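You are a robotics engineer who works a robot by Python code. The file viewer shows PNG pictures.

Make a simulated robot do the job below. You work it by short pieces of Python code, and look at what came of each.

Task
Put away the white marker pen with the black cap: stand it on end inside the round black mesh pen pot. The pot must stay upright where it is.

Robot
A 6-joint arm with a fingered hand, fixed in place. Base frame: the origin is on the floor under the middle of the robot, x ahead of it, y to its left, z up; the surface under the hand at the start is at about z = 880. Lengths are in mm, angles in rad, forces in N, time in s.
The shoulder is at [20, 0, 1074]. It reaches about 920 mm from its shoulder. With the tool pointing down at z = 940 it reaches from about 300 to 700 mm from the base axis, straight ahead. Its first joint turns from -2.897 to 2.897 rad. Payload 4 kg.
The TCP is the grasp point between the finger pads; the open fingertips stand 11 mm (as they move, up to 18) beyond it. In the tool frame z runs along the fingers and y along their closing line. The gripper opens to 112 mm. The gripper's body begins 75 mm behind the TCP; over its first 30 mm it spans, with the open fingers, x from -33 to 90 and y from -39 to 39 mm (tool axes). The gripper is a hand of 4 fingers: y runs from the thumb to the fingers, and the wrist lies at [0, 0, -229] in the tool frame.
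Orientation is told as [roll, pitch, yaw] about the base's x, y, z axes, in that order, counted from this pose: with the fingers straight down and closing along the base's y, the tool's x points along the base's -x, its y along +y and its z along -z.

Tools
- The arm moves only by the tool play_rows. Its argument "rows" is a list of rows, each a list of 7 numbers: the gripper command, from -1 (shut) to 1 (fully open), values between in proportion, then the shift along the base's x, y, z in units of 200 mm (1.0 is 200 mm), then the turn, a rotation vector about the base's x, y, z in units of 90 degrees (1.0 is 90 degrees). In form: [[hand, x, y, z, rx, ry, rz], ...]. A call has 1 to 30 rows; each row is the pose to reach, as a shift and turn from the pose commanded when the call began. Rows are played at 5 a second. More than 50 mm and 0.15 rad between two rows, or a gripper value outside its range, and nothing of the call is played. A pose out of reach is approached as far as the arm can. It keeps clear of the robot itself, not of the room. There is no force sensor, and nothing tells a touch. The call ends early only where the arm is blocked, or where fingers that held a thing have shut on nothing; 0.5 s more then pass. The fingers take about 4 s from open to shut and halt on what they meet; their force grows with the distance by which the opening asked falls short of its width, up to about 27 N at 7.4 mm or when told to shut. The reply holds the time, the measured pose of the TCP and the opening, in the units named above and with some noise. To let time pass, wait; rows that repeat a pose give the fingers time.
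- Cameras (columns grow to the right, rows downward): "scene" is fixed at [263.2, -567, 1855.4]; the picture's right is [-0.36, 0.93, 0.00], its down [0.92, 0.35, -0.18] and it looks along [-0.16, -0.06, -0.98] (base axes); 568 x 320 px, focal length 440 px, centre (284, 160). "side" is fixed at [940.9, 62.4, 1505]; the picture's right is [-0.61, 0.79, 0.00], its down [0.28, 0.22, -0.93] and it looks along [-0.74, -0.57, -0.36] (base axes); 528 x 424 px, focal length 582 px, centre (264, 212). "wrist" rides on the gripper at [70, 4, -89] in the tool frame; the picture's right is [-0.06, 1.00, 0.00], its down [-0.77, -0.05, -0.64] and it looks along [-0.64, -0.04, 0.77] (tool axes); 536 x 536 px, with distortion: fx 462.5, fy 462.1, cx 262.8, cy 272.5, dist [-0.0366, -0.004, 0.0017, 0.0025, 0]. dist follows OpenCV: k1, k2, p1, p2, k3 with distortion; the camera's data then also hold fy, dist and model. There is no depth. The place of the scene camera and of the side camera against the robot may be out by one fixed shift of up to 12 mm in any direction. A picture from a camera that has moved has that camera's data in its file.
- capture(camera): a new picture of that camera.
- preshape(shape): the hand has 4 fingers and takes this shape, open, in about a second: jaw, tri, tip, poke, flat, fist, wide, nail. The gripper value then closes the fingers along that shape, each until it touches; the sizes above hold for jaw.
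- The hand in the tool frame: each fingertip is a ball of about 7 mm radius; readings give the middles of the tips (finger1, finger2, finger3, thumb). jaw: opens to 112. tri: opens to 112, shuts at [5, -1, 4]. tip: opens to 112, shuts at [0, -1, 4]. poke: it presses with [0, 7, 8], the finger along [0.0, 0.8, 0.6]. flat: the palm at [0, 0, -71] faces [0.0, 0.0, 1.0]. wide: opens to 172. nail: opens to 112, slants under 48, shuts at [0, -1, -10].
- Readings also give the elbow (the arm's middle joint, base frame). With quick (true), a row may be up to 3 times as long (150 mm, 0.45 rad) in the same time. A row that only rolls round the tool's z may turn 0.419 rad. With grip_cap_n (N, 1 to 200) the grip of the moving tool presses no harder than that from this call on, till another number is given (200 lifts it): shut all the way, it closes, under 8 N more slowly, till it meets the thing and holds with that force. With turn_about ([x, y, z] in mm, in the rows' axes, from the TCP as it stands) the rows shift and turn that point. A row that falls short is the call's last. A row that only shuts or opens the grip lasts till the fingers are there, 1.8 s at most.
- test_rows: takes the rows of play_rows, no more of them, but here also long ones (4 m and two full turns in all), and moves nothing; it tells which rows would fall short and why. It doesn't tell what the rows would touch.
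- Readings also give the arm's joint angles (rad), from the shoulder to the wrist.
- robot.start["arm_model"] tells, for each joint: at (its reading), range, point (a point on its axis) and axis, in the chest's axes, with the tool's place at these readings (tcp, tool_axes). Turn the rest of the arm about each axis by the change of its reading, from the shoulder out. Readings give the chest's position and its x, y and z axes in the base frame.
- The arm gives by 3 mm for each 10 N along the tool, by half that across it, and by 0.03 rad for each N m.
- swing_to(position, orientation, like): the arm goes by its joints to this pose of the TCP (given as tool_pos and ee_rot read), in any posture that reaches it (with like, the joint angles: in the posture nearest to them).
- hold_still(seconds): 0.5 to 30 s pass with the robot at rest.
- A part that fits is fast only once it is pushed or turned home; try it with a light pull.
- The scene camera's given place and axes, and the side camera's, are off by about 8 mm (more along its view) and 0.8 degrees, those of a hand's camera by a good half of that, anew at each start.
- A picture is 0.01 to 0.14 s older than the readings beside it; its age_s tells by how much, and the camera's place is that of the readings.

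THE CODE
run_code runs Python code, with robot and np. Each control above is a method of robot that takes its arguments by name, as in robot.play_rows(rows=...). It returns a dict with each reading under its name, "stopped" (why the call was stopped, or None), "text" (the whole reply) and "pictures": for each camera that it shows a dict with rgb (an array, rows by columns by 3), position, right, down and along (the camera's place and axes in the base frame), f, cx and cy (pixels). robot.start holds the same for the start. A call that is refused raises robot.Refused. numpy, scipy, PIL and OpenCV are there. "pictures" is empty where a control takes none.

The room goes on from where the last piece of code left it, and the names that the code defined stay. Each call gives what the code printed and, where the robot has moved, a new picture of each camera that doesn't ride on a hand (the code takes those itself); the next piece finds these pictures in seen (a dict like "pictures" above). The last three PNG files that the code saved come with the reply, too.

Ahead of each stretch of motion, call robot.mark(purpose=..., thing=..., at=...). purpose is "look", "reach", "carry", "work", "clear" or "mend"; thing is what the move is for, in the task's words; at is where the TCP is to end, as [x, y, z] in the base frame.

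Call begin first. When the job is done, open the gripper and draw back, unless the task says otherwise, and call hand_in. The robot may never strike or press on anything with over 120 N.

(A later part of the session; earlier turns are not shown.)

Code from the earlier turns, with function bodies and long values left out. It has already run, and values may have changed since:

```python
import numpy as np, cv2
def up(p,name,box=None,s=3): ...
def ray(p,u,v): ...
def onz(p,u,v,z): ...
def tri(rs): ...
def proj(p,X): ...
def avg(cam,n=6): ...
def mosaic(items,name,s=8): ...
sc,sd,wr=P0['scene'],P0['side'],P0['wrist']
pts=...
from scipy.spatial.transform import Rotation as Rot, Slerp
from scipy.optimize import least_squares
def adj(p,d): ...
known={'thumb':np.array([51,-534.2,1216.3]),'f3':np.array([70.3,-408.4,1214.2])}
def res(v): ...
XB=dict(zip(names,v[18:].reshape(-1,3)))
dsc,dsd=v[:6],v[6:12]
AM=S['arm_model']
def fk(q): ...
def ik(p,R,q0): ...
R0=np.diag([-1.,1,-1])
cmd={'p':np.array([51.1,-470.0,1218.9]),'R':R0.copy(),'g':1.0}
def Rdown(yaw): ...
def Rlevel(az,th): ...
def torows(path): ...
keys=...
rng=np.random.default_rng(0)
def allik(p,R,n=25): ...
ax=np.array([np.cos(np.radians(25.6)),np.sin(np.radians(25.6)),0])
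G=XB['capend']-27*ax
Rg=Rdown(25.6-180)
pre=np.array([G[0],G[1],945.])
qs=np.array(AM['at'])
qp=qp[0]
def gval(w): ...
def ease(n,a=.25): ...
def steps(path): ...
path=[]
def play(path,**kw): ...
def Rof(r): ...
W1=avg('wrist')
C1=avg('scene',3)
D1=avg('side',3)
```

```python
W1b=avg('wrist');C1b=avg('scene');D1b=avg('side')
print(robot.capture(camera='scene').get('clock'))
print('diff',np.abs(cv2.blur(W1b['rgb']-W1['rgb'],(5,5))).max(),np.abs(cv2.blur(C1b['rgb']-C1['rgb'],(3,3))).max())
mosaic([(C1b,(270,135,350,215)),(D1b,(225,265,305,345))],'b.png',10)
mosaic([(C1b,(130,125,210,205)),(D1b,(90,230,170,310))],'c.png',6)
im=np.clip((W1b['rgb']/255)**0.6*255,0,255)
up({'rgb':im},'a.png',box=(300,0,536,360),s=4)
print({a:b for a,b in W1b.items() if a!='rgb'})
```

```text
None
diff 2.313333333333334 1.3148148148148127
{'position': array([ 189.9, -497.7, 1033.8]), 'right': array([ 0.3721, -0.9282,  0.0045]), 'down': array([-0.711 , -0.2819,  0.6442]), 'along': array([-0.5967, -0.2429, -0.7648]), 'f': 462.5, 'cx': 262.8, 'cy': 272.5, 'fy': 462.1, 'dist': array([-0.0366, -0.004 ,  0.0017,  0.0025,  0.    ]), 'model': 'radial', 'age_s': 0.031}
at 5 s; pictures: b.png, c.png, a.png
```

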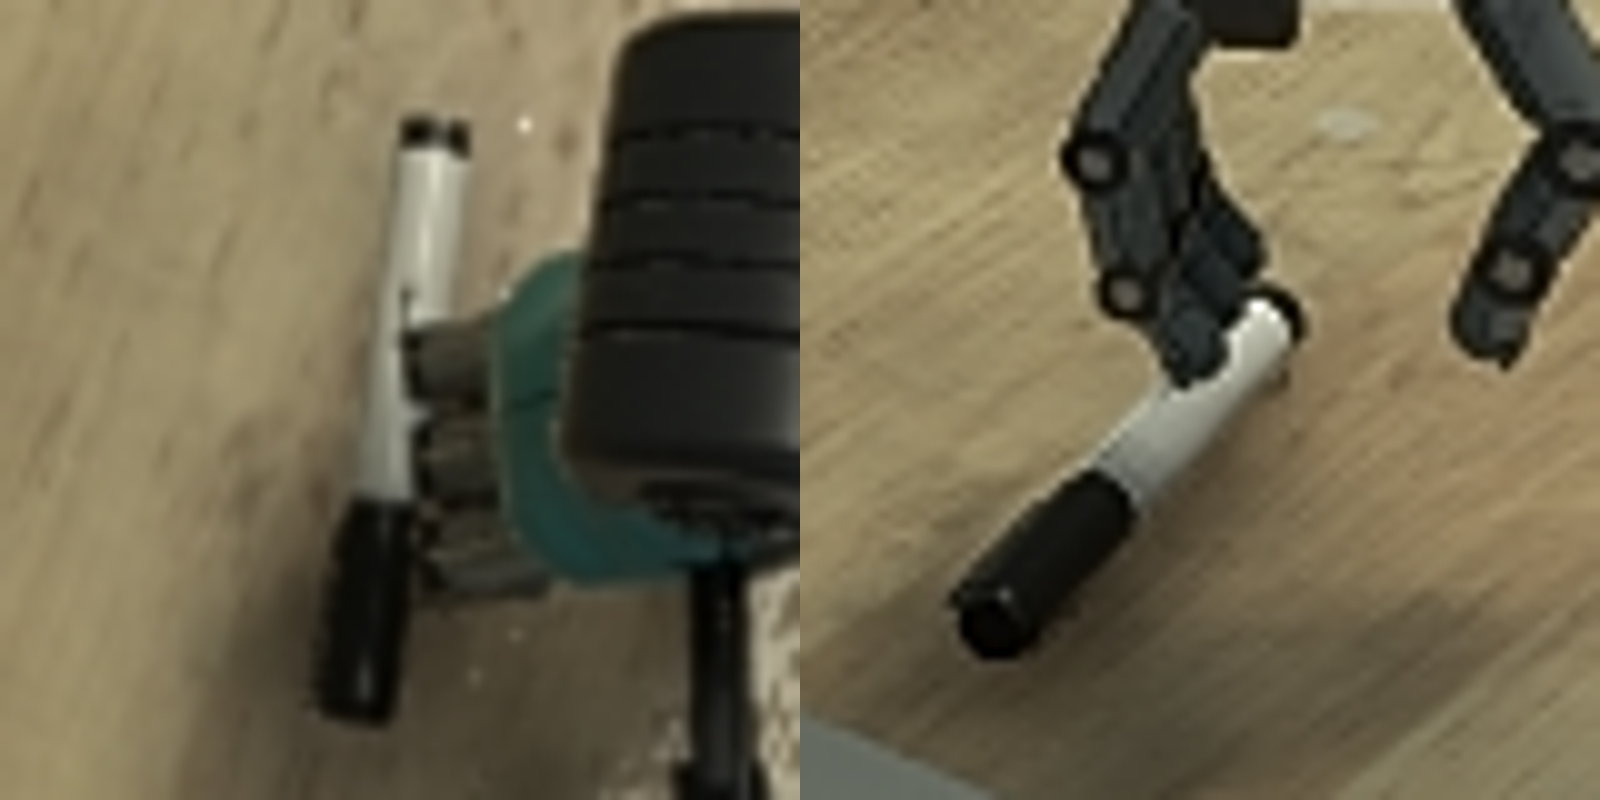

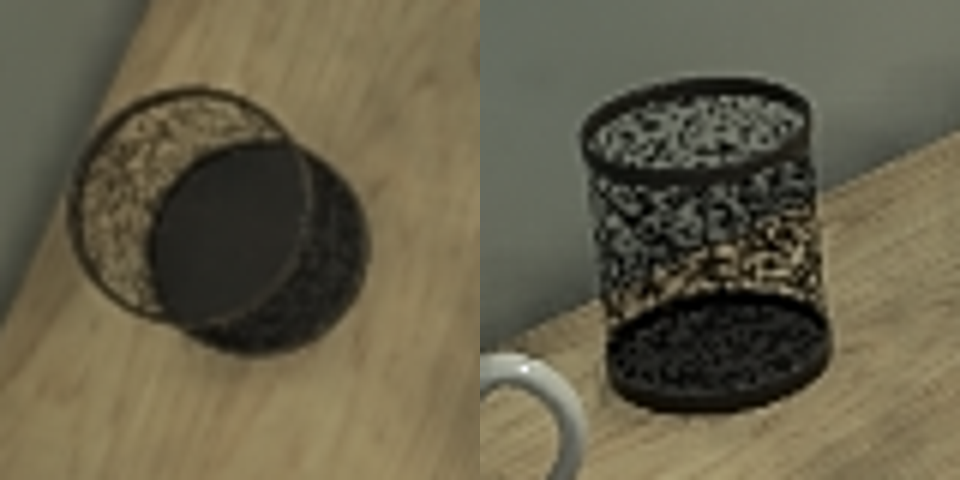

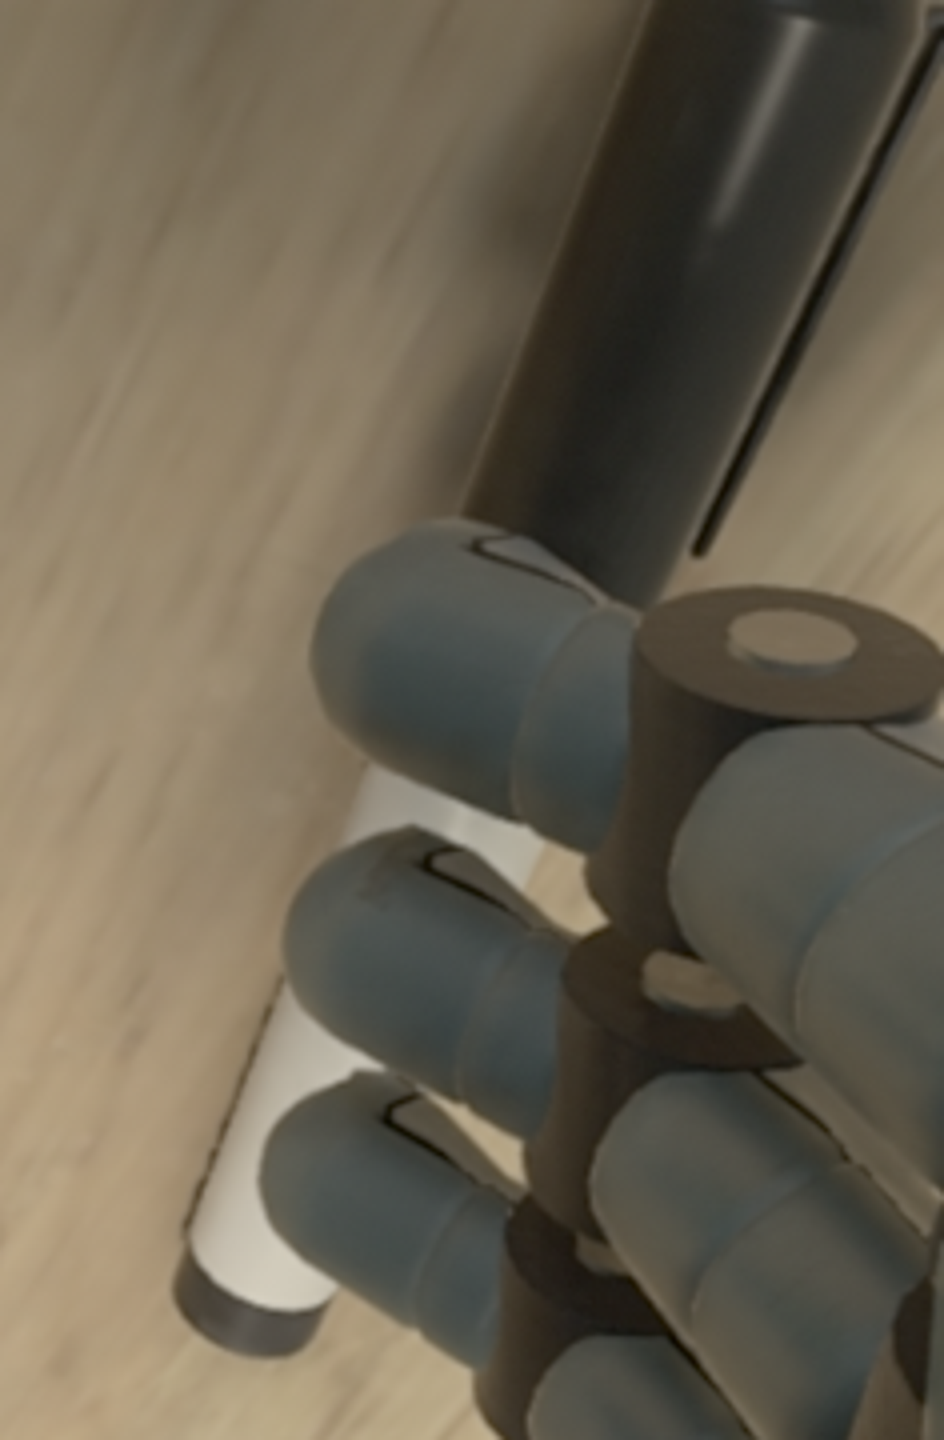

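```python
def toolpose(p):
    # tool pose from the nominal wrist camera pose
    Rc=np.stack([p['right'],p['down'],p['along']],1);R=Rc@Rct.T
    return p['position']-R@tct,R
Rct=R0.T@np.stack([wr['right'],wr['down'],wr['along']],1);tct=R0.T@(wr['position']-np.array([51.1,-470.1,1218.9]))
print(tct,toolpose(W1b)[0])
def adjw(p,d):
    _,R=toolpose(p);return adj(p,np.r_[R@d[:3],R@d[3:]])
obs=[]
for k,(a,b,c) in pts.items():
    obs+=[(k,'sc',a),(k,'sd',b)]+([(k,'w0',c)] if c else [])
obs+=[('spot1','w1',(703/2,871/2)),('spot2','w1',(850/2,824/2)),('spot4','w1',(722/2,1050/2)),
('tail2','sc',(270+43.8,135+11.8)),('cap2','sc',(270+35.3,135+72.2)),('cap2','sd',(225+19.5,265+62.4)),('tail2','sd',(225+47.0,265+32.0)),
('ring2','sc',(270+43.5,135+15.0)),('ring2','sd',(225+45.9,265+29.8)),('ring2','w1',(300+285/4,1310/4)),
('t1','w1',(358/2,497/2)),('f11','w1',(820/2,325/2)),('f21','w1',(800/2,472/2)),('f31','w1',(783/2,590/2)),
('t1','sd',(225+68.8,265+32.8)),('f11','sd',(225+39.4,265+35.2))]
tp,tR=toolpose(W1b)
for k,f in zip(('f11','f21','f31','t1'),[[19,27,4],[0,27,4],[-19,27,4],[0,-27.7,3]]):known[k]=tp+tR@f
nm=list(dict.fromkeys(o[0] for o in obs))
def cams(v): return {'sc':adj(sc,v[:6]),'sd':adj(sd,v[6:12]),'w0':adjw(wr,v[12:18]),'w1':adjw(W1b,v[12:18])}
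c0=cams(np.r_[dsc,dsd,np.zeros(6)])
X0=np.array([known[k] if k in known else tri([ray(c0[c],*o) for kk,c,o in obs if kk==k])[0] for k in nm])
def res(v):
    C=cams(v);X=dict(zip(nm,v[18:].reshape(-1,3)));r=[]
    for k,c,o in obs:r+=list((proj(C[c],X[k])[0]-o)/(0.6 if c[0]=='s' else 1.5))
    for k in known:r+=list((X[k]-known[k])/(1.5 if k in('thumb','f3') else .6))
    zs=[X[k][2] for k in nm if k.startswith('spot')];zt=np.mean(zs)
    r+=[(z-zt)/.3 for z in zs]+[(zt-880)/5]+[(X[k][2]-zt-9)/1 for k in('tail','capend','tail2','cap2')]
    r+=list(X['rim'][:2]-X['base'][:2])
    r+=list(v[:3]/8)+list(v[3:6]/0.009)+list(v[6:9]/8)+list(v[9:12]/0.009)+list(v[12:15]/3)+list(v[15:18]/0.005)
    return np.array(r)
sol=least_squares(res,np.r_[dsc,dsd,np.zeros(6),X0.ravel()],x_scale='jac');v=sol.x
print(sol.cost);np.set_printoptions(suppress=True);print(v[:18].reshape(3,6).round(4))
XB=dict(zip(nm,v[18:].reshape(-1,3)));dsc,dsd,dw=v[:6],v[6:12],v[12:18]
for k in nm:print(k,XB[k].round(1))
d=XB['cap2']-XB['tail2'];print(np.linalg.norm(d),np.degrees(np.arctan2(d[1],d[0])))
w=adjw(W1b,dw)
# silhouette edges of the cap in the wrist view
for a,b in [((640,25),(915,40)),((470,500),(700,500)),((180,1280),(325,1320))]:
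    A=ray(w,300+a[0]/4,a[1]/4)[1];B=ray(w,300+b[0]/4,b[1]/4)[1];m=A+B;X=w['position']+m*(889-w['position'][2])/m[2]
    print(X.round(1),'dia',(np.linalg.norm(A-B)*np.linalg.norm(X-w['position'])).round(1),'off line',np.cross(d/np.linalg.norm(d),X-XB['tail2'])[2].round(1))
```

```text
[ 70.9   3.1 -89.6] [ 124.4601612  -525.75385819  944.38761358]
14.650092349792976
[[ 5.2285 -5.253  -4.1953 -0.01   -0.0028  0.0008]
 [-1.2954 -1.7445 -7.8606 -0.008  -0.0024 -0.0027]
 [-3.4399 -5.4451  1.5231 -0.0005 -0.0004  0.0008]]
rim [ 213.2 -869.1  977.4]
base [ 213.1 -869.4  884.6]
tail [  27.9 -572.6  889.9]
capend [ 149.9 -514.5  890.3]
captop_edge [ 106.4 -534.2  898.3]
thumb [  51.  -535.7 1216.2]
f3 [  69.7 -407.9 1215.7]
scalec1 [ 281.8 -592.9  929.2]
scalec2 [ 282.  -349.3  928.8]
button [ 319.9 -314.   918.5]
spot1 [ -34.8 -641.2  881.1]
spot2 [   2.8 -668.8  881.1]
spot3 [-113.1 -287.1  881.1]
spot4 [-152.1 -715.1  881.1]
spot5 [-304.8 -636.2  881.1]
flapA [-141.5 -555.1 1042.5]
flapD [-109.4 -506.7 1034.3]
boxfoot [-144.4 -513.5  883.8]
mugrim [ 392.8 -833.1  975.7]
tail2 [  59.9 -592.5  889.7]
cap2 [ 191.3 -562.4  890.3]
ring2 [  68.3 -590.5  898.3]
t1 [ 112.8 -501.   941.1]
f11 [ 153.5 -541.8  940.2]
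f21 [ 136.  -550.2  940.5]
f31 [ 118.7 -558.5  940.8]
134.7502713438034 12.894771261655748
[ 185.7 -563.5  889. ] dia 17.9 off line 0.2
[ 152.  -571.4  889. ] dia 17.4 off line 0.0
[  60.5 -593.   889. ] dia 16.4 off line -0.7
at 5 s; pictures: none, as the robot has not moved
```

```python
off=np.array([1.3,1.8,0])
ax=d/np.linalg.norm(d);ax[2]=0
Rg=Rdown(12.9-180)
G=XB['cap2']+off-26*ax+0.8*Rg[:,1];G[2]=893.0
print(G)
def sl(Ra,Rb,s): return Rot.from_rotvec(s*Rot.from_matrix(Rb@Ra.T).as_rotvec()).as_matrix()@Ra
p0=cmd['p'].copy()
lat=[.12,.38,.67,.89,.99,1,1,1,1];zz=[944,941,936,929,920,910,901,895,893]
path=[(np.r_[(p0+(G-p0)*s)[:2],z],sl(cmd['R'],Rg,s),cmd['g']) for s,z in zip(lat,zz)]
print(steps(path))
robot.mark(purpose='reach',thing='white marker pen with the black cap',at=G.tolist())
r2=play(path)
W2=avg('wrist',3);C2=avg('scene',3);D2=avg('side',3)
up({'rgb':np.clip((W2['rgb']/255)**0.7*255,0,255)},'a.png',s=2)
mosaic([(C2,(260,130,380,250)),(D2,(200,250,320,370))],'b.png',6)
```

```text
[ 167.40841246 -567.18432413  893.        ]
(np.float64(18.149196259609525), 0.06428047635095135)
clock: 7.6
tool_pos: [167.3, -567.4, 892.3]
ee_rot: [-0.003, -0.002, -2.913]
gripper_width: 40.2
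shape: jaw
fingertips: [[18.6, 27.1, 3.6], [-0.1, 27.1, 4.0], [-18.9, 26.7, 4.5], [0.1, -28.3, 3.5]]
joint angles: [1.316, 0.911, 0.0, 1.346, 0.003, 0.888, 0.026]
elbow: [102.3, -318.2, 1278.9]
joints allow a turn about the tool's z of: [2.967, -2.967]
chest position: [0.4, -0.2, 1074.5]
chest axes: [[1.0, 0.0, 0.0], [0.0, 1.0, -0.0001], [0.0, 0.0001, 1.0]]
at 8 s; pictures: scene, side, a.png, b.png
```

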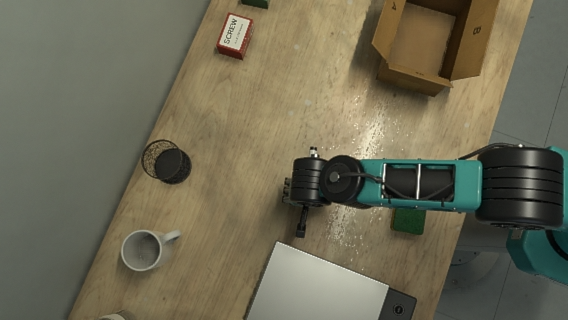

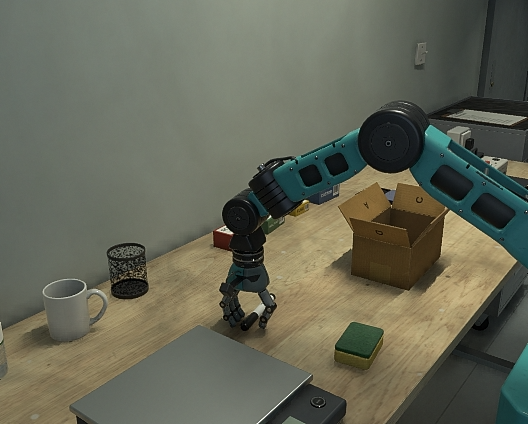

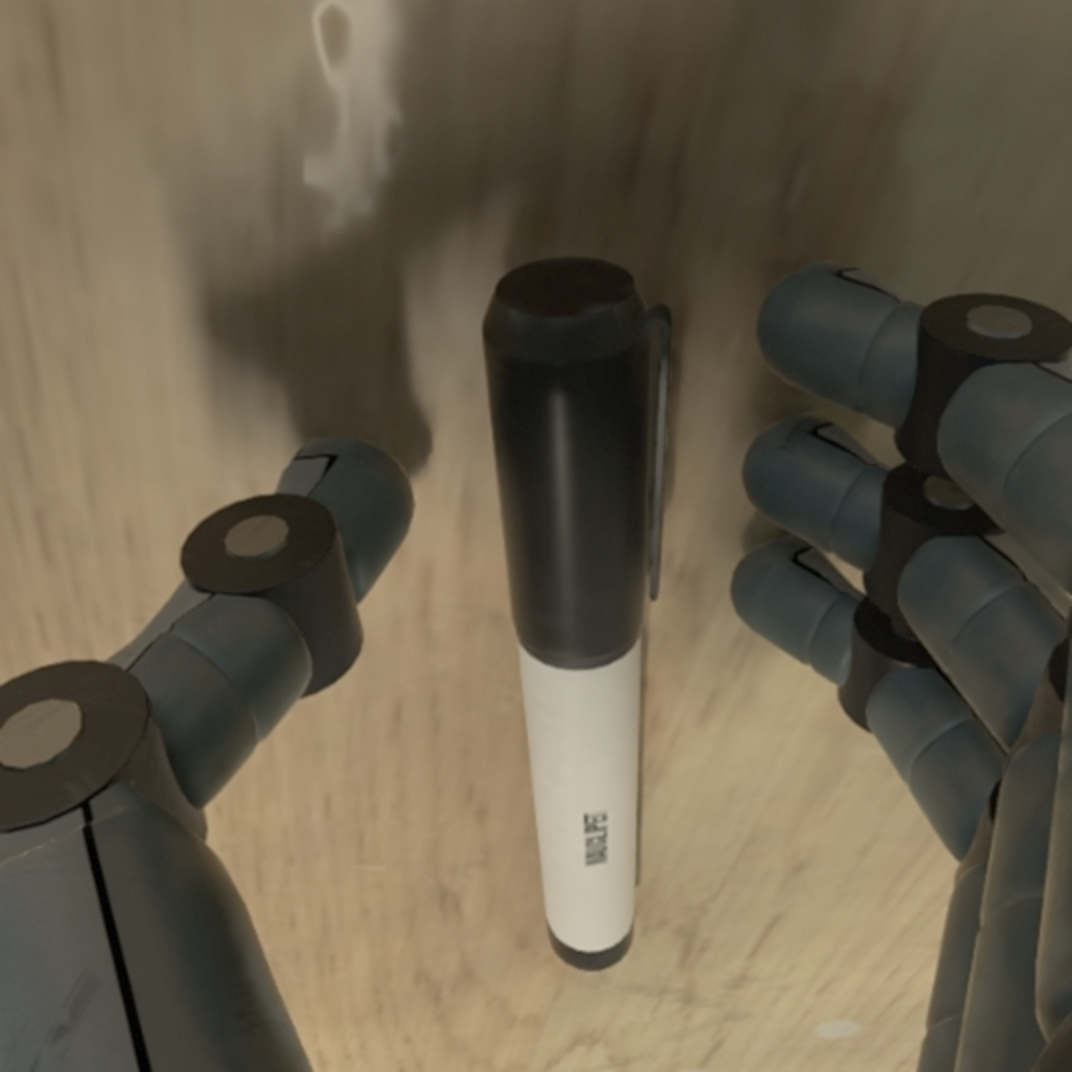

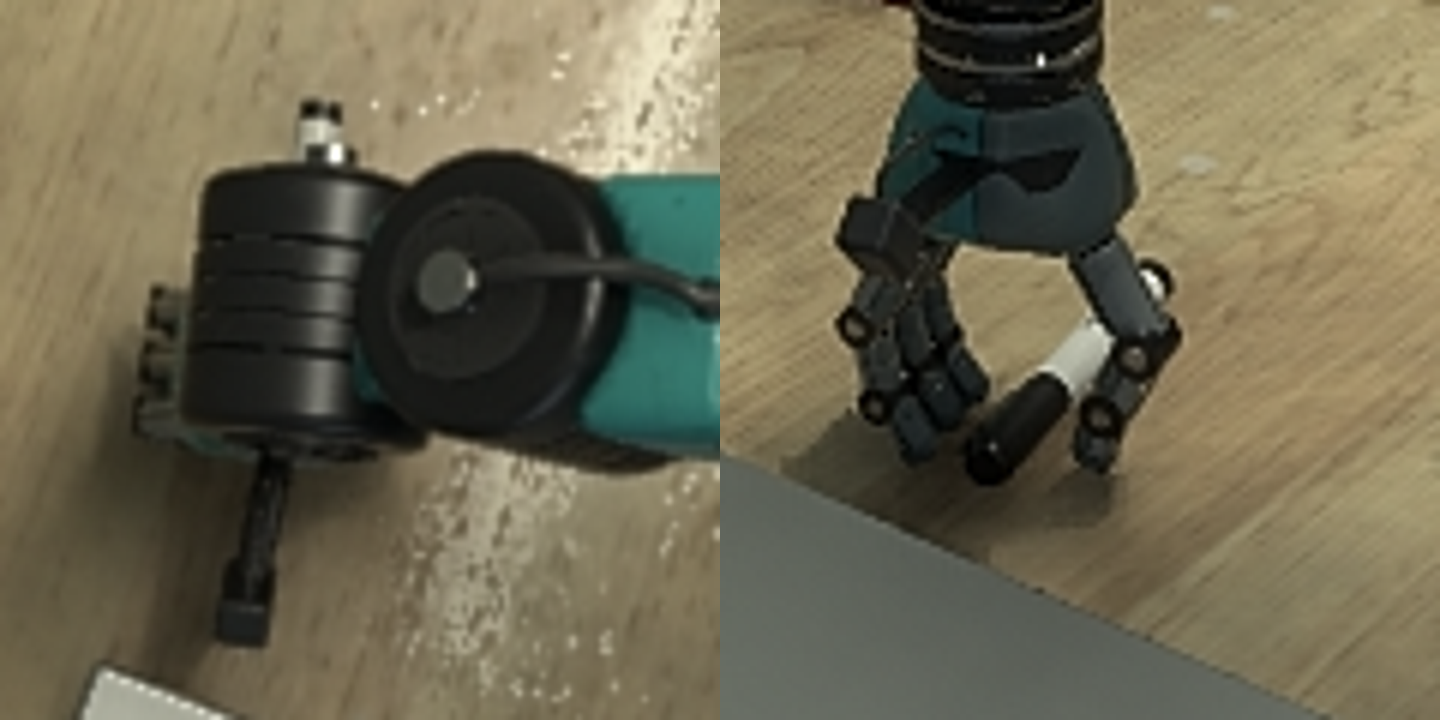

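```python
w2=adjw(W2,dw);tp2,tR2=toolpose(W2);print(tp2)
X,e=tri([ray(w2,565/2,287/2),ray(adj(sd,dsd),225+19.5,265+62.4),ray(adj(sc,dsc),270+35.3,135+72.2)]);print(X,e,tR2.T@(X-tp2))
robot.mark(purpose='reach',thing='white marker pen with the black cap',at=G.tolist())
r3=play([(cmd['p'],cmd['R'],-1.0)],grip_cap_n=14)
W3=avg('wrist',3);D3=avg('side',3)
up({'rgb':np.clip((W3['rgb']/255)**0.7*255,0,255)},'a.png',s=2)
mosaic([(D3,(200,250,320,370))],'b.png',6)
```

```text
[ 165.16768021 -568.29714757  891.43369835]
[ 191.58660153 -561.93537263  890.96471083] [np.float64(0.5516766195703064), np.float64(0.4116393809829443), np.float64(0.8825439986492679)] [27.17314588 -0.26918327  0.38009623]
clock: 9.7
tool_pos: [167.1, -567.4, 891.8]
ee_rot: [-0.003, -0.003, -2.913]
gripper_width: 15.7
shape: jaw
fingertips: [[19.1, 13.4, 3.3], [-0.3, 13.2, 4.2], [-19.0, 12.4, 3.7], [-0.5, -15.1, 2.2]]
joint angles: [1.316, 0.913, 0.0, 1.346, 0.005, 0.888, 0.024]
elbow: [102.3, -318.2, 1278.9]
joints allow a turn about the tool's z of: [2.967, -2.967]
chest position: [0.4, -0.2, 1074.5]
chest axes: [[1.0, 0.0, 0.0], [0.0, 1.0, 0.0], [0.0, 0.0, 1.0]]
at 10 s; pictures: scene, side, a.png, b.png
```

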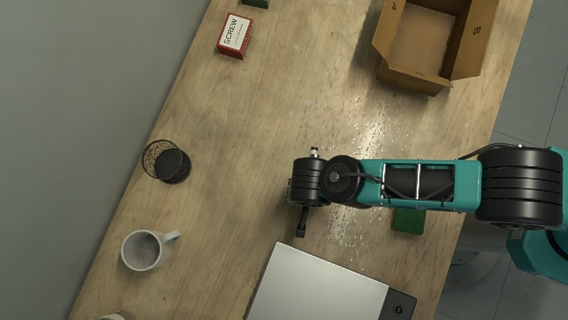

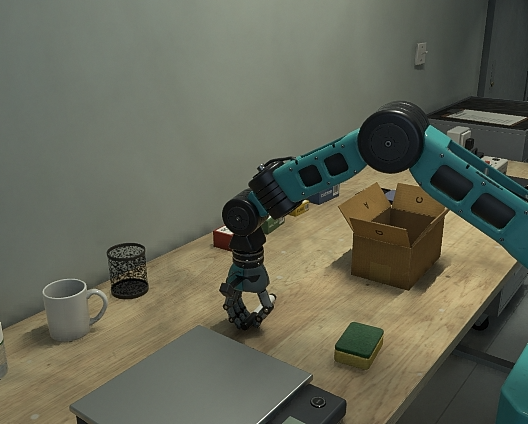

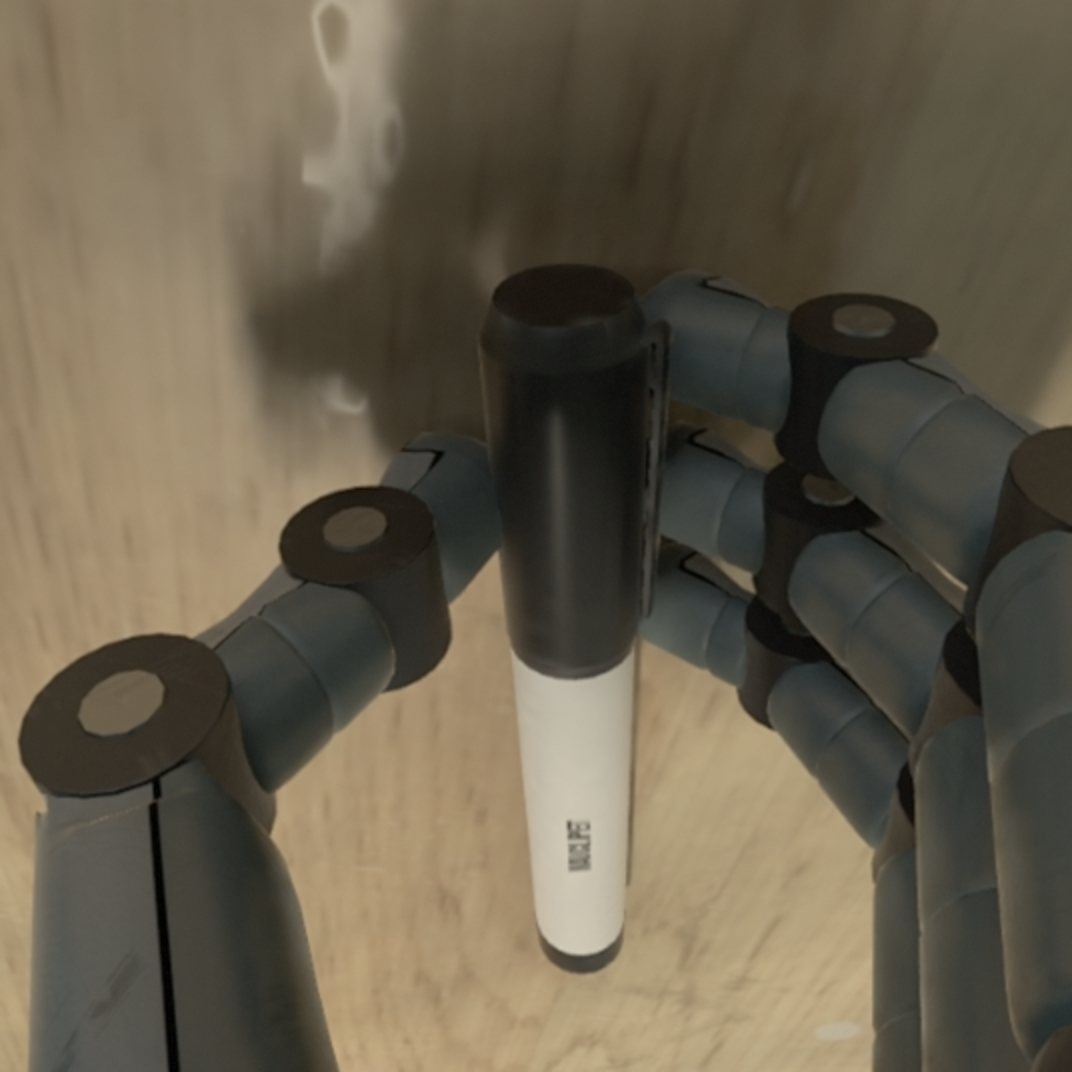

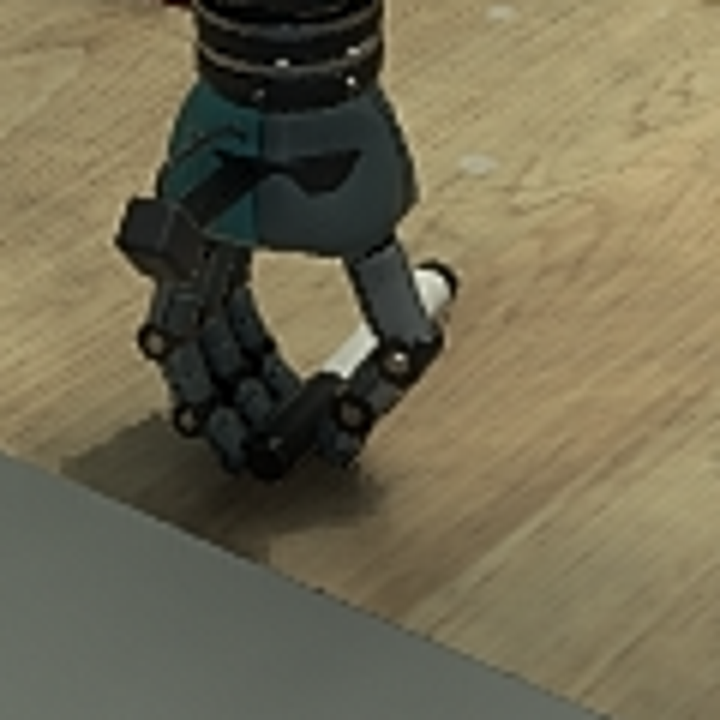

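```python
pot=np.array([214.,-868,0]);az=np.degrees(np.arctan2(pot[1],pot[0]-20));out=Rlevel(az,0)[:,2]
H=pot-50*out+[0,0,1115];RH=Rlevel(az,4)
qa,_=ik(cmd['p'],cmd['R'],r3['joint angles']);qb,_=ik(cmd['p']+[0,0,110],cmd['R'],qa);qc,e=ik(H,RH,qb);print(qc,e)
path=[]
for s in ease(26,.25):
    q=(1-s)**2*qa+2*s*(1-s)*qb+s*s*qc
    p,R,J=fk(q);R=Rot.from_matrix(R).as_matrix();path.append((p,R,-1.0))
    print(p.round(),'foot',(p+R@[-108,0,0]).round(),'wrist',J[5].round(),'elbow',J[3].round())
print(steps(path));print(robot.test_rows(rows=torows(path))['text'])
```

```text
[ 1.35076334  0.95871514  0.          1.19794717  0.0001332  -0.51611429
  1.57083168] 2.9264920673051588e-12
[ 167. -567.  894.] foot [  62. -591.  894.] wrist [ 167. -567. 1123.] elbow [ 103. -318. 1284.]
[ 168. -568.  896.] foot [  62. -592.  896.] wrist [ 167. -567. 1125.] elbow [ 103. -318. 1285.]
[ 168. -568.  900.] foot [  62. -592.  900.] wrist [ 168. -568. 1129.] elbow [ 102. -316. 1287.]
[ 168. -570.  906.] foot [  63. -593.  906.] wrist [ 168. -568. 1135.] elbow [ 102. -315. 1289.]
[ 169. -572.  912.] foot [  63. -595.  912.] wrist [ 168. -569. 1141.] elbow [ 101. -313. 1292.]
[ 169. -576.  920.] foot [  63. -597.  920.] wrist [ 168. -570. 1148.] elbow [ 101. -312. 1294.]
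[ 171. -583.  928.] foot [  64. -601.  927.] wrist [ 167. -571. 1156.] elbow [ 100. -310. 1297.]
[ 172. -591.  935.] foot [  65. -605.  934.] wrist [ 167. -571. 1163.] elbow [ 100. -309. 1299.]
[ 174. -601.  941.] foot [  67. -611.  939.] wrist [ 167. -572. 1168.] elbow [  99. -308. 1301.]
[ 177. -613.  947.] foot [  69. -617.  943.] wrist [ 166. -573. 1172.] elbow [  98. -307. 1302.]
[ 179. -627.  953.] foot [  71. -625.  947.] wrist [ 166. -574. 1176.] elbow [  98. -307. 1302.]
[ 182. -642.  960.] foot [  75. -633.  949.] wrist [ 165. -576. 1178.] elbow [  98. -307. 1302.]
[ 185. -658.  966.] foot [  79. -643.  950.] wrist [ 165. -577. 1179.] elbow [  97. -307. 1302.]
[ 188. -676.  974.] foot [  85. -654.  951.] wrist [ 164. -579. 1179.] elbow [  97. -308. 1301.]
[ 191. -695.  983.] foot [  92. -667.  951.] wrist [ 163. -580. 1178.] elbow [  96. -310. 1299.]
[ 195. -715.  993.] foot [ 101. -681.  952.] wrist [ 162. -582. 1176.] elbow [  96. -311. 1297.]
[ 198. -735. 1005.] foot [ 111. -698.  952.] wrist [ 161. -584. 1173.] elbow [  96. -313. 1294.]
[ 200. -754. 1019.] foot [ 123. -715.  954.] wrist [ 160. -586. 1168.] elbow [  95. -316. 1291.]
[ 202. -773. 1035.] foot [ 137. -735.  958.] wrist [ 159. -588. 1162.] elbow [  95. -318. 1287.]
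[ 204. -790. 1053.] foot [ 152. -756.  965.] wrist [ 158. -590. 1156.] elbow [  95. -321. 1282.]
[ 205. -802. 1071.] foot [ 167. -774.  973.] wrist [ 156. -592. 1149.] elbow [  95. -324. 1278.]
[ 205. -810. 1086.] foot [ 179. -788.  983.] wrist [ 155. -594. 1143.] elbow [  95. -327. 1274.]
[ 204. -815. 1098.] foot [ 189. -799.  993.] wrist [ 155. -595. 1138.] elbow [  94. -329. 1271.]
[ 204. -818. 1108.] foot [ 196. -806. 1000.] wrist [ 154. -596. 1134.] elbow [  94. -330. 1269.]
[ 203. -819. 1113.] foot [ 200. -811. 1005.] wrist [ 154. -596. 1132.] elbow [  94. -331. 1267.]
[ 203. -819. 1115.] foot [ 201. -812. 1007.] wrist [ 153. -597. 1131.] elbow [  94. -331. 1267.]
(np.float64(24.959727058082702), 0.18441470295766696)
every row is in reach
fingertips at the last pose, as now bent (base frame): [[192.0, -827.0, 1134.0], [191.0, -826.0, 1115.0], [192.0, -824.0, 1096.0], [218.0, -818.0, 1115.0]]
at 10 s; pictures: scene, side
```

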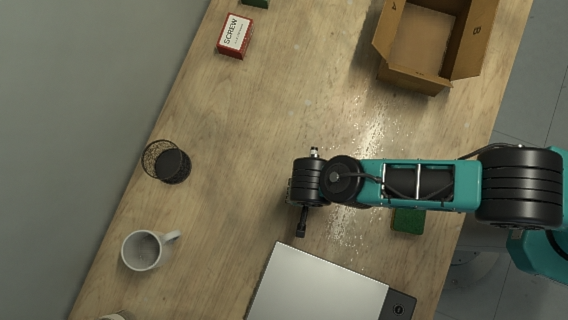

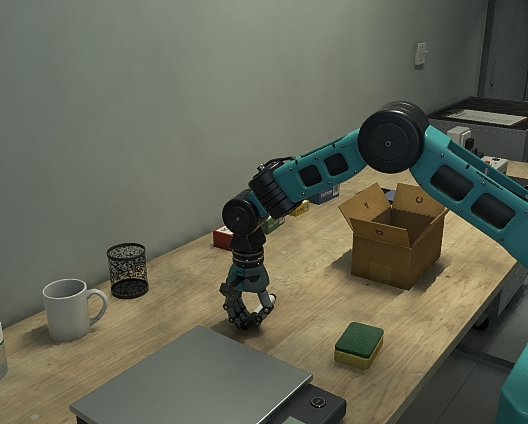

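```python
qb,_=ik(cmd['p']+[0,0,150],cmd['R'],qa)
ss=np.linspace(0,1,201)
def bz(s):
    p,R,_=fk((1-s)**2*qa+2*s*(1-s)*qb+s*s*qc);return p,Rot.from_matrix(R).as_matrix()
PP=[bz(s) for s in ss]
L=np.r_[0,np.cumsum([np.hypot(np.linalg.norm(b[0]-a[0])/30,Rot.from_matrix(b[1]@a[1].T).magnitude()/.15) for a,b in zip(PP,PP[1:])])]
path=[(*bz(np.interp(u*L[-1],L,ss)),-1.0) for u in ease(25,.18)]
print(steps(path))
robot.mark(purpose='carry',thing='white marker pen with the black cap',at=H.tolist())
r4=play(path)
W4=avg('wrist');C4=avg('scene');D4=avg('side')
up({'rgb':np.clip((W4['rgb']/255)**0.7*255,0,255)},'a.png',s=2)
mosaic([(C4,(110,100,240,230)),(D4,(80,140,240,310))],'b.png',5)
```

```text
(np.float64(22.04048705905307), 0.12358791087954021)
clock: 15.0
tool_pos: [203.5, -819.5, 1116.0]
ee_rot: [0.002, 1.501, 1.795]
gripper_width: 14.4
shape: jaw
fingertips: [[19.1, 13.4, 3.3], [0.1, 12.4, 3.9], [-19.0, 12.4, 3.7], [-0.6, -14.6, 3.0]]
joint angles: [1.353, 0.958, 0.0, 1.196, -0.003, -0.513, 1.569]
elbow: [94.2, -333.5, 1265.6]
joints allow a turn about the tool's z of: [1.396, -4.538]
chest position: [0.4, -0.2, 1074.5]
chest axes: [[1.0, 0.0, 0.0], [0.0, 1.0, 0.0], [0.0, 0.0, 1.0]]
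at 15 s; pictures: scene, side, a.png, b.png
```

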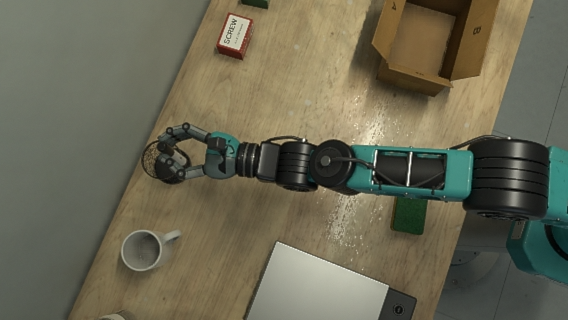

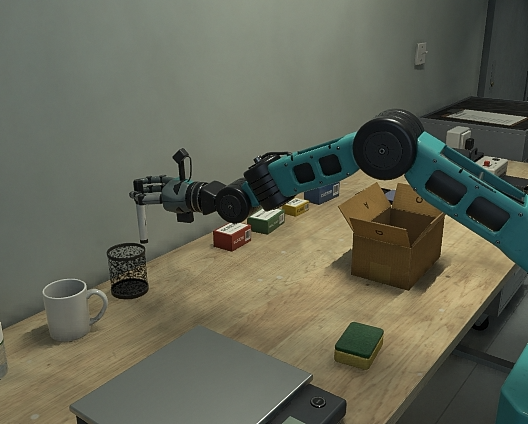

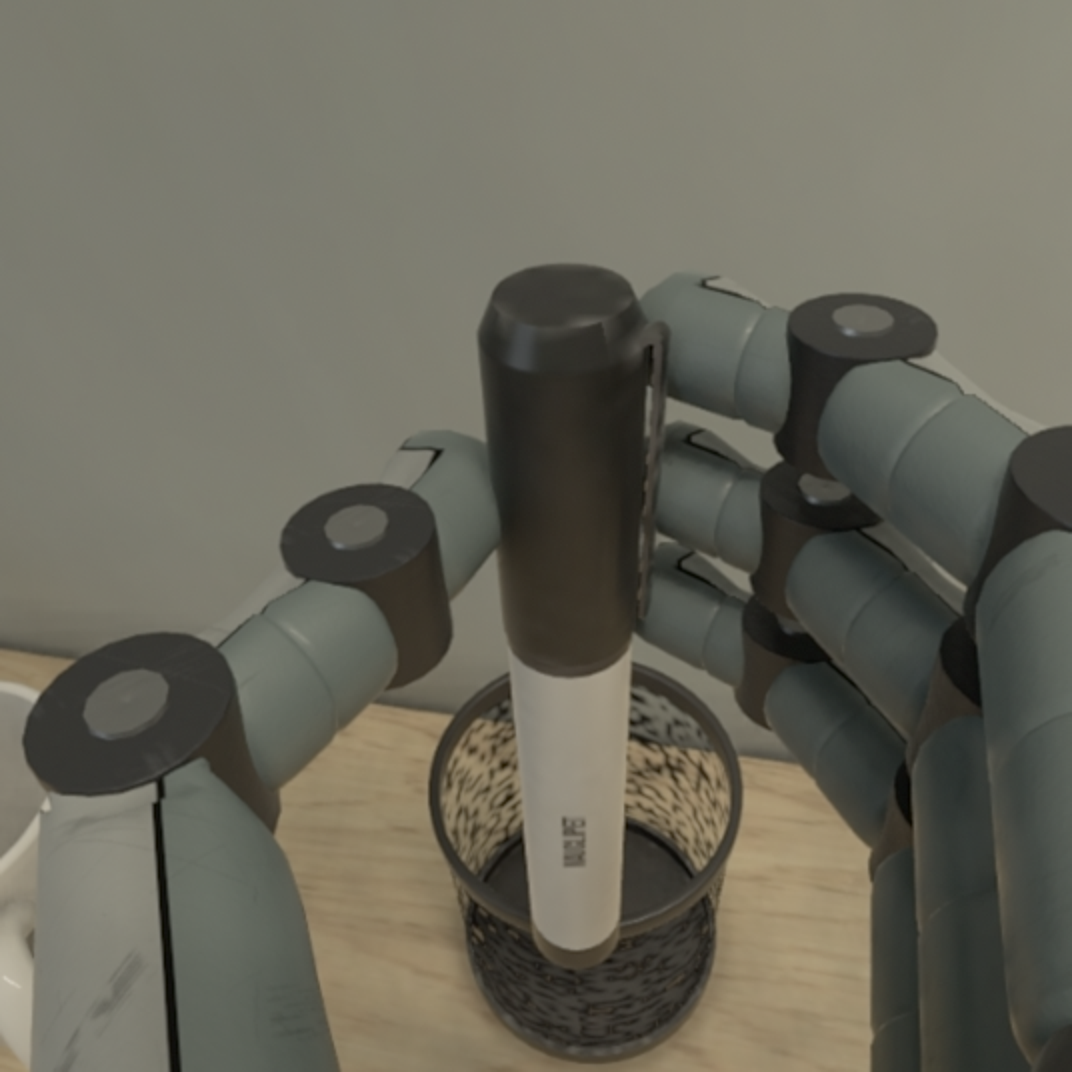

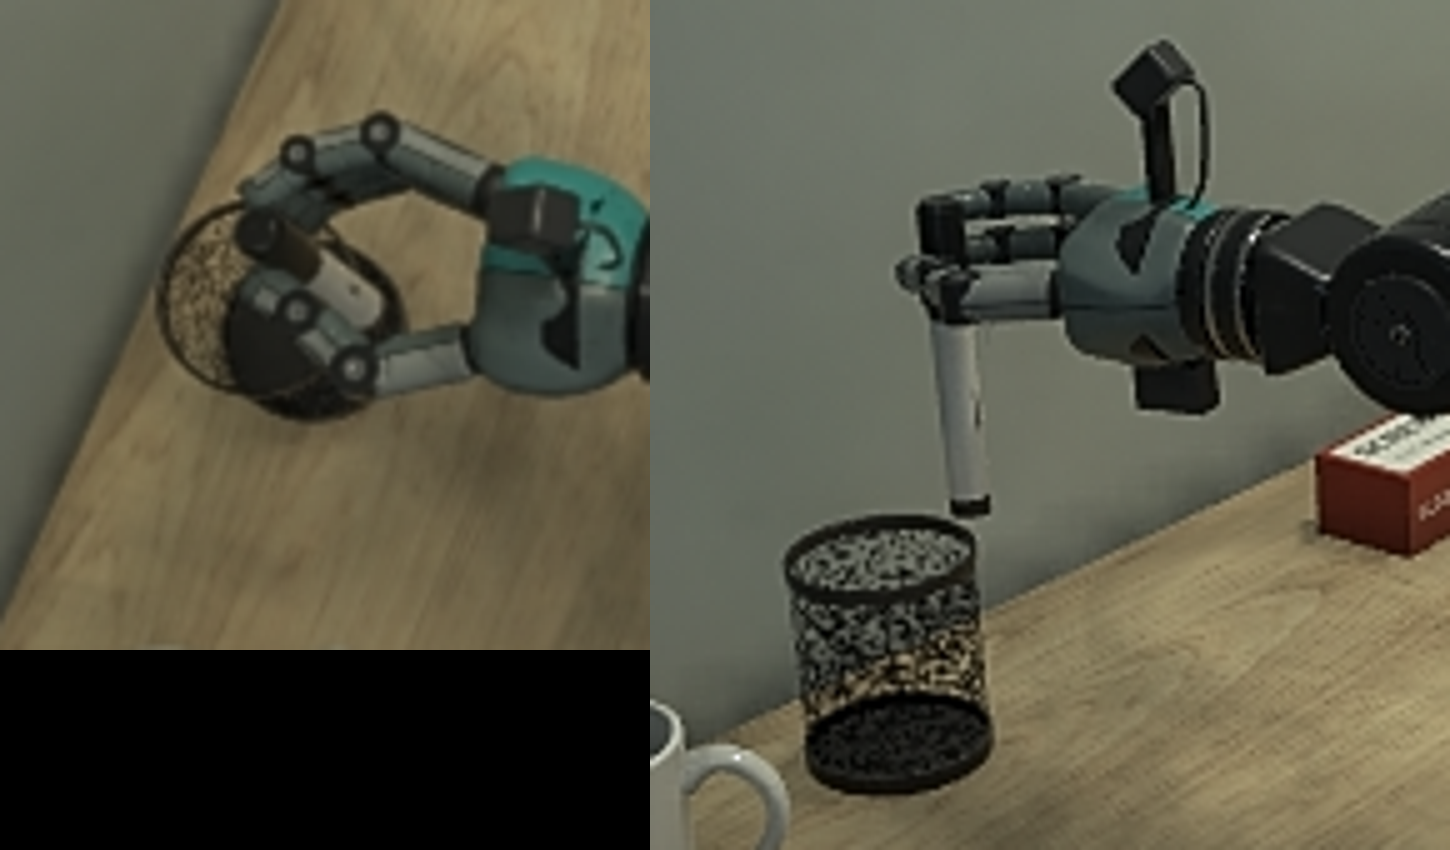

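```python
w4=adjw(W4,dw);tp4,tR4=toolpose(W4);print(tp4,cmd['p'])
sd2,sc2=adj(sd,dsd),adj(sc,dsc)
rim_px=np.array([(429,795),(440,742),(470,700),(505,674),(640,664),(690,692),(727,738),(743,795),(735,845),(700,897),(650,928),(500,917),(460,880),(437,838)])/2
for z in(972,976,980):
    Q=np.array([onz(w4,*u,z)[:2] for u in rim_px])
    s=least_squares(lambda c:np.linalg.norm(Q-c[:2],axis=1)-c[2],[214,-868,42]);print(z,s.x.round(1),np.abs(s.fun).max().round(1))
foot,e=tri([ray(sd2,80+(971-650)/5,140+513/5),ray(w4,577/2,930/2)]);print('foot',foot.round(1),e,(tR4.T@(foot-tp4)).round(1))
top,e=tri([ray(sd2,80+(938-650)/5,140+199/5),ray(w4,563/2,294/2),ray(sc2,110+258/5,100+232/5)]);print('top',top.round(1),e,(tR4.T@(top-tp4)).round(1))
def ontoolx(u,v,x):
    o,dd=ray(w4,u,v);o=tR4.T@(o-tp4);dd=tR4.T@dd;return (o+dd*(x-o[0])/dd[0]).round(1)
print(ontoolx(862/2,320/2,27.5),ontoolx(356/2,527/2,9),ontoolx(126/2,704/2,10))
print('wall',onz(w4,400/2,707/2,881),onz(w4,780/2,762/2,881))
def chain(pts,r):
    pts=np.array(pts,float);o=[]
    for i in range(len(pts)-1):
        for t in np.linspace(0,1,12):o.append(np.r_[pts[i]*(1-t)+pts[i+1]*t,r[i]*(1-t)+r[i+1]*t])
    return o
def hand(e): return np.array(chain([(-19,13+e,4),(-19,31+e*.8,-9),(-19,42+e*.3,-35),(-19,28,-75)],[7.5,10,11,10])+chain([(0,-15-e,3),(0,-26-e*.8,-14),(0,-41-e*.3,-38),(0,-28,-75)],[8,10,12,11]))
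pen=np.array(chain([(27,-1,0),(-108,-3,0)],[9,8.5]))
def clr(B,p,R,zr=977):
    X=p+B[:,:3]@R.T;rr=np.linalg.norm(X[:,:2]-pot[:2],axis=1)
    return (np.hypot(np.maximum(np.abs(rr-40.5)-1.5,0),np.maximum(X[:,2]-zr,0))-B[:,3]).min()
for th in(4,10,15,18):
  for ro in(0,6,12):
    for z in(994,998,1002,1006):
        p=pot+ro*out+[0,0,z];R=Rlevel(az,th);q,e=ik(p,R,qc)
        print(th,ro,z,'finger',round(min(clr(hand(0),p,R),clr(hand(7),p,R)),1),'pen',round(clr(pen,p,R),1),'footz',round((p+R@[-108,0,8])[2],1),'q4',q[3].round(2),round(e,1))
```

```text
[ 201.53726601 -819.40956931 1115.76811807] [ 203.09396162 -819.20391074 1115.        ]
972 [ 212.6 -868.6   42.1] 0.7
976 [ 212.1 -866.2   41.3] 0.7
980 [ 211.6 -863.7   40.5] 0.7
foot [ 204.8 -815.1 1007.9] [np.float64(1.8644837439543205), np.float64(1.8644837439539974)] [-107.9   -4.1    4.2]
top [ 203.5 -821.9 1143.2] [np.float64(1.1684819703825413), np.float64(1.1209093502782677), np.float64(0.26840144528389365)] [27.5 -1.4  0.8]
[ 27.5  25.9 -10.7] [  9.  -23.5 -14. ] [ 10.  -39.7 -37.6]
wall [ 304.13142326 -943.5745304   881.        ] [ 152.17749049 -944.13556428  881.        ]
4 0 994 finger -10.4 pen 22.4 footz 885.7 q4 0.81 0.0
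4 0 998 finger -7.3 pen 22.4 footz 889.7 q4 0.82 0.0
4 0 1002 finger -3.3 pen 22.4 footz 893.7 q4 0.82 0.0
4 0 1006 finger 0.7 pen 22.4 footz 897.7 q4 0.82 0.0
4 6 994 finger -10.5 pen 25.4 footz 885.7 q4 0.75 0.0
4 6 998 finger -7.2 pen 25.4 footz 889.7 q4 0.75 0.0
4 6 1002 finger -3.2 pen 25.5 footz 893.7 q4 0.76 0.0
4 6 1006 finger 0.8 pen 26.1 footz 897.7 q4 0.76 0.0
4 12 994 finger -10.6 pen 19.6 footz 885.7 q4 0.68 0.0
4 12 998 finger -7.1 pen 19.6 footz 889.7 q4 0.68 0.0
4 12 1002 finger -3.1 pen 19.7 footz 893.7 q4 0.69 0.0
4 12 1006 finger 0.9 pen 20.4 footz 897.7 q4 0.69 0.0
10 0 994 finger -9.8 pen 11.5 footz 886.3 q4 0.8 0.0
10 0 998 finger -6.1 pen 11.5 footz 890.3 q4 0.8 0.0
10 0 1002 finger -2.1 pen 11.5 footz 894.3 q4 0.81 0.0
10 0 1006 finger 1.9 pen 11.5 footz 898.3 q4 0.81 0.0
10 6 994 finger -9.5 pen 17.4 footz 886.3 q4 0.74 0.0
10 6 998 finger -5.8 pen 17.4 footz 890.3 q4 0.74 0.0
10 6 1002 finger -1.9 pen 17.4 footz 894.3 q4 0.74 0.0
10 6 1006 finger 2.0 pen 17.4 footz 898.3 q4 0.74 0.0
10 12 994 finger -9.2 pen 20.7 footz 886.3 q4 0.66 0.0
10 12 998 finger -5.5 pen 21.8 footz 890.3 q4 0.67 0.0
10 12 1002 finger -1.8 pen 22.0 footz 894.3 q4 0.67 0.0
10 12 1006 finger 2.1 pen 22.7 footz 898.3 q4 0.67 0.0
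15 0 994 finger -9.0 pen 2.4 footz 887.6 q4 0.76 0.0
15 0 998 finger -5.0 pen 2.4 footz 891.6 q4 0.77 0.0
15 0 1002 finger -1.0 pen 2.4 footz 895.6 q4 0.77 0.0
15 0 1006 finger 3.0 pen 2.4 footz 899.6 q4 0.77 0.0
15 6 994 finger -8.4 pen 8.3 footz 887.6 q4 0.7 0.0
15 6 998 finger -4.8 pen 8.3 footz 891.6 q4 0.7 0.0
15 6 1002 finger -0.9 pen 8.3 footz 895.6 q4 0.7 0.0
15 6 1006 finger 3.1 pen 8.3 footz 899.6 q4 0.7 0.0
15 12 994 finger -7.9 pen 14.3 footz 887.6 q4 0.61 0.0
15 12 998 finger -4.5 pen 14.3 footz 891.6 q4 0.62 0.0
15 12 1002 finger -0.7 pen 14.3 footz 895.6 q4 0.62 0.0
15 12 1006 finger 3.2 pen 14.3 footz 899.6 q4 0.62 0.0
18 0 994 finger -8.3 pen -3.0 footz 888.8 q4 0.73 0.0
18 0 998 finger -4.3 pen -3.0 footz 892.8 q4 0.73 0.0
18 0 1002 finger -0.3 pen -3.0 footz 896.8 q4 0.73 0.0
18 0 1006 finger 3.7 pen -3.0 footz 900.8 q4 0.73 0.0
18 6 994 finger -7.8 pen 3.0 footz 888.8 q4 0.65 0.0
18 6 998 finger -4.1 pen 3.0 footz 892.8 q4 0.66 0.0
18 6 1002 finger -0.2 pen 3.0 footz 896.8 q4 0.66 0.0
18 6 1006 finger 3.8 pen 3.0 footz 900.8 q4 0.66 0.0
18 12 994 finger -7.3 pen 8.9 footz 888.8 q4 0.56 0.0
18 12 998 finger -3.8 pen 8.9 footz 892.8 q4 0.56 0.0
18 12 1002 finger -0.0 pen 8.9 footz 896.8 q4 0.57 0.0
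18 12 1006 finger 3.9 pen 8.9 footz 900.8 q4 0.57 0.0
at 15 s; pictures: none, as the robot has not moved
```

```python
pot=np.array([213.8,-867.2,0])
def hand(e): return np.array(chain([(-19,13+e,4),(-19,26+e*.9,-11),(-19,41+e*.6,-35),(-19,28,-75)],[7.5,9.5,11,10])+chain([(0,-15-e,3),(0,-24-e*.9,-14),(0,-40-e*.6,-38),(0,-28,-75)],[8,10,12,11]))
pen=np.array(chain([(27,-1.4,0),(-108,-3.5,1)],[9,8.5]))
h0,h1=hand(0),hand(9)
def Rpl(th,ro): return Rlevel(az,th)@Rot.from_euler('z',-ro,degrees=True).as_matrix()
side=Rlevel(az,0)[:,1];best=[]
for th in(4,8,12,15):
 for ro in(8,12,15,18):
  R=Rpl(th,ro);z=887-(R@[-108,-3.5,1])[2]+8.3*np.sqrt(1-R[2,0]**2);b=[]
  for o in range(-4,24,2):
   for s in range(-24,2,2):
    p=pot+o*out+s*side+[0,0,z]
    f=min(clr(h0,p,R,976),clr(h1,p,R,976));c=clr(pen,p,R,976)
    if c>7:b.append((round(f,1),round(c,1),th,ro,o,s,round(z,1)))
  print(max(b),round(np.degrees(np.arccos(R[2,0]))))
```

```text
(np.float64(-1.4), np.float64(7.6), 4, 8, 18, -16, np.float64(995.5)) 9
(np.float64(0.8), np.float64(8.6), 4, 12, 18, -16, np.float64(995.0)) 13
(np.float64(2.1), np.float64(11.1), 4, 15, 12, -18, np.float64(994.3)) 16
(np.float64(2.5), np.float64(8.7), 4, 18, -2, -24, np.float64(993.2)) 18
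(np.float64(1.2), np.float64(7.3), 8, 8, 18, -18, np.float64(995.2)) 11
(np.float64(3.7), np.float64(7.9), 8, 12, 18, -18, np.float64(994.5)) 14
(np.float64(4.4), np.float64(7.7), 8, 15, 8, -24, np.float64(993.8)) 17
(np.float64(2.3), np.float64(8.7), 8, 18, 2, -24, np.float64(992.7)) 20
(np.float64(3.0), np.float64(7.5), 12, 8, 16, -20, np.float64(994.4)) 14
(np.float64(5.6), np.float64(7.1), 12, 12, 14, -22, np.float64(993.7)) 17
(np.float64(4.1), np.float64(7.0), 12, 15, 10, -24, np.float64(992.9)) 19
(np.float64(2.0), np.float64(7.0), 12, 18, 10, -24, np.float64(991.8)) 22
(np.float64(4.0), np.float64(7.4), 15, 8, 16, -20, np.float64(993.5)) 17
(np.float64(4.9), np.float64(7.2), 15, 12, 8, -24, np.float64(992.7)) 19
(np.float64(3.0), np.float64(7.3), 15, 15, 8, -24, np.float64(991.9)) 21
(np.float64(0.9), np.float64(7.4), 15, 18, 8, -24, np.float64(990.8)) 23
at 15 s; pictures: none, as the robot has not moved
```

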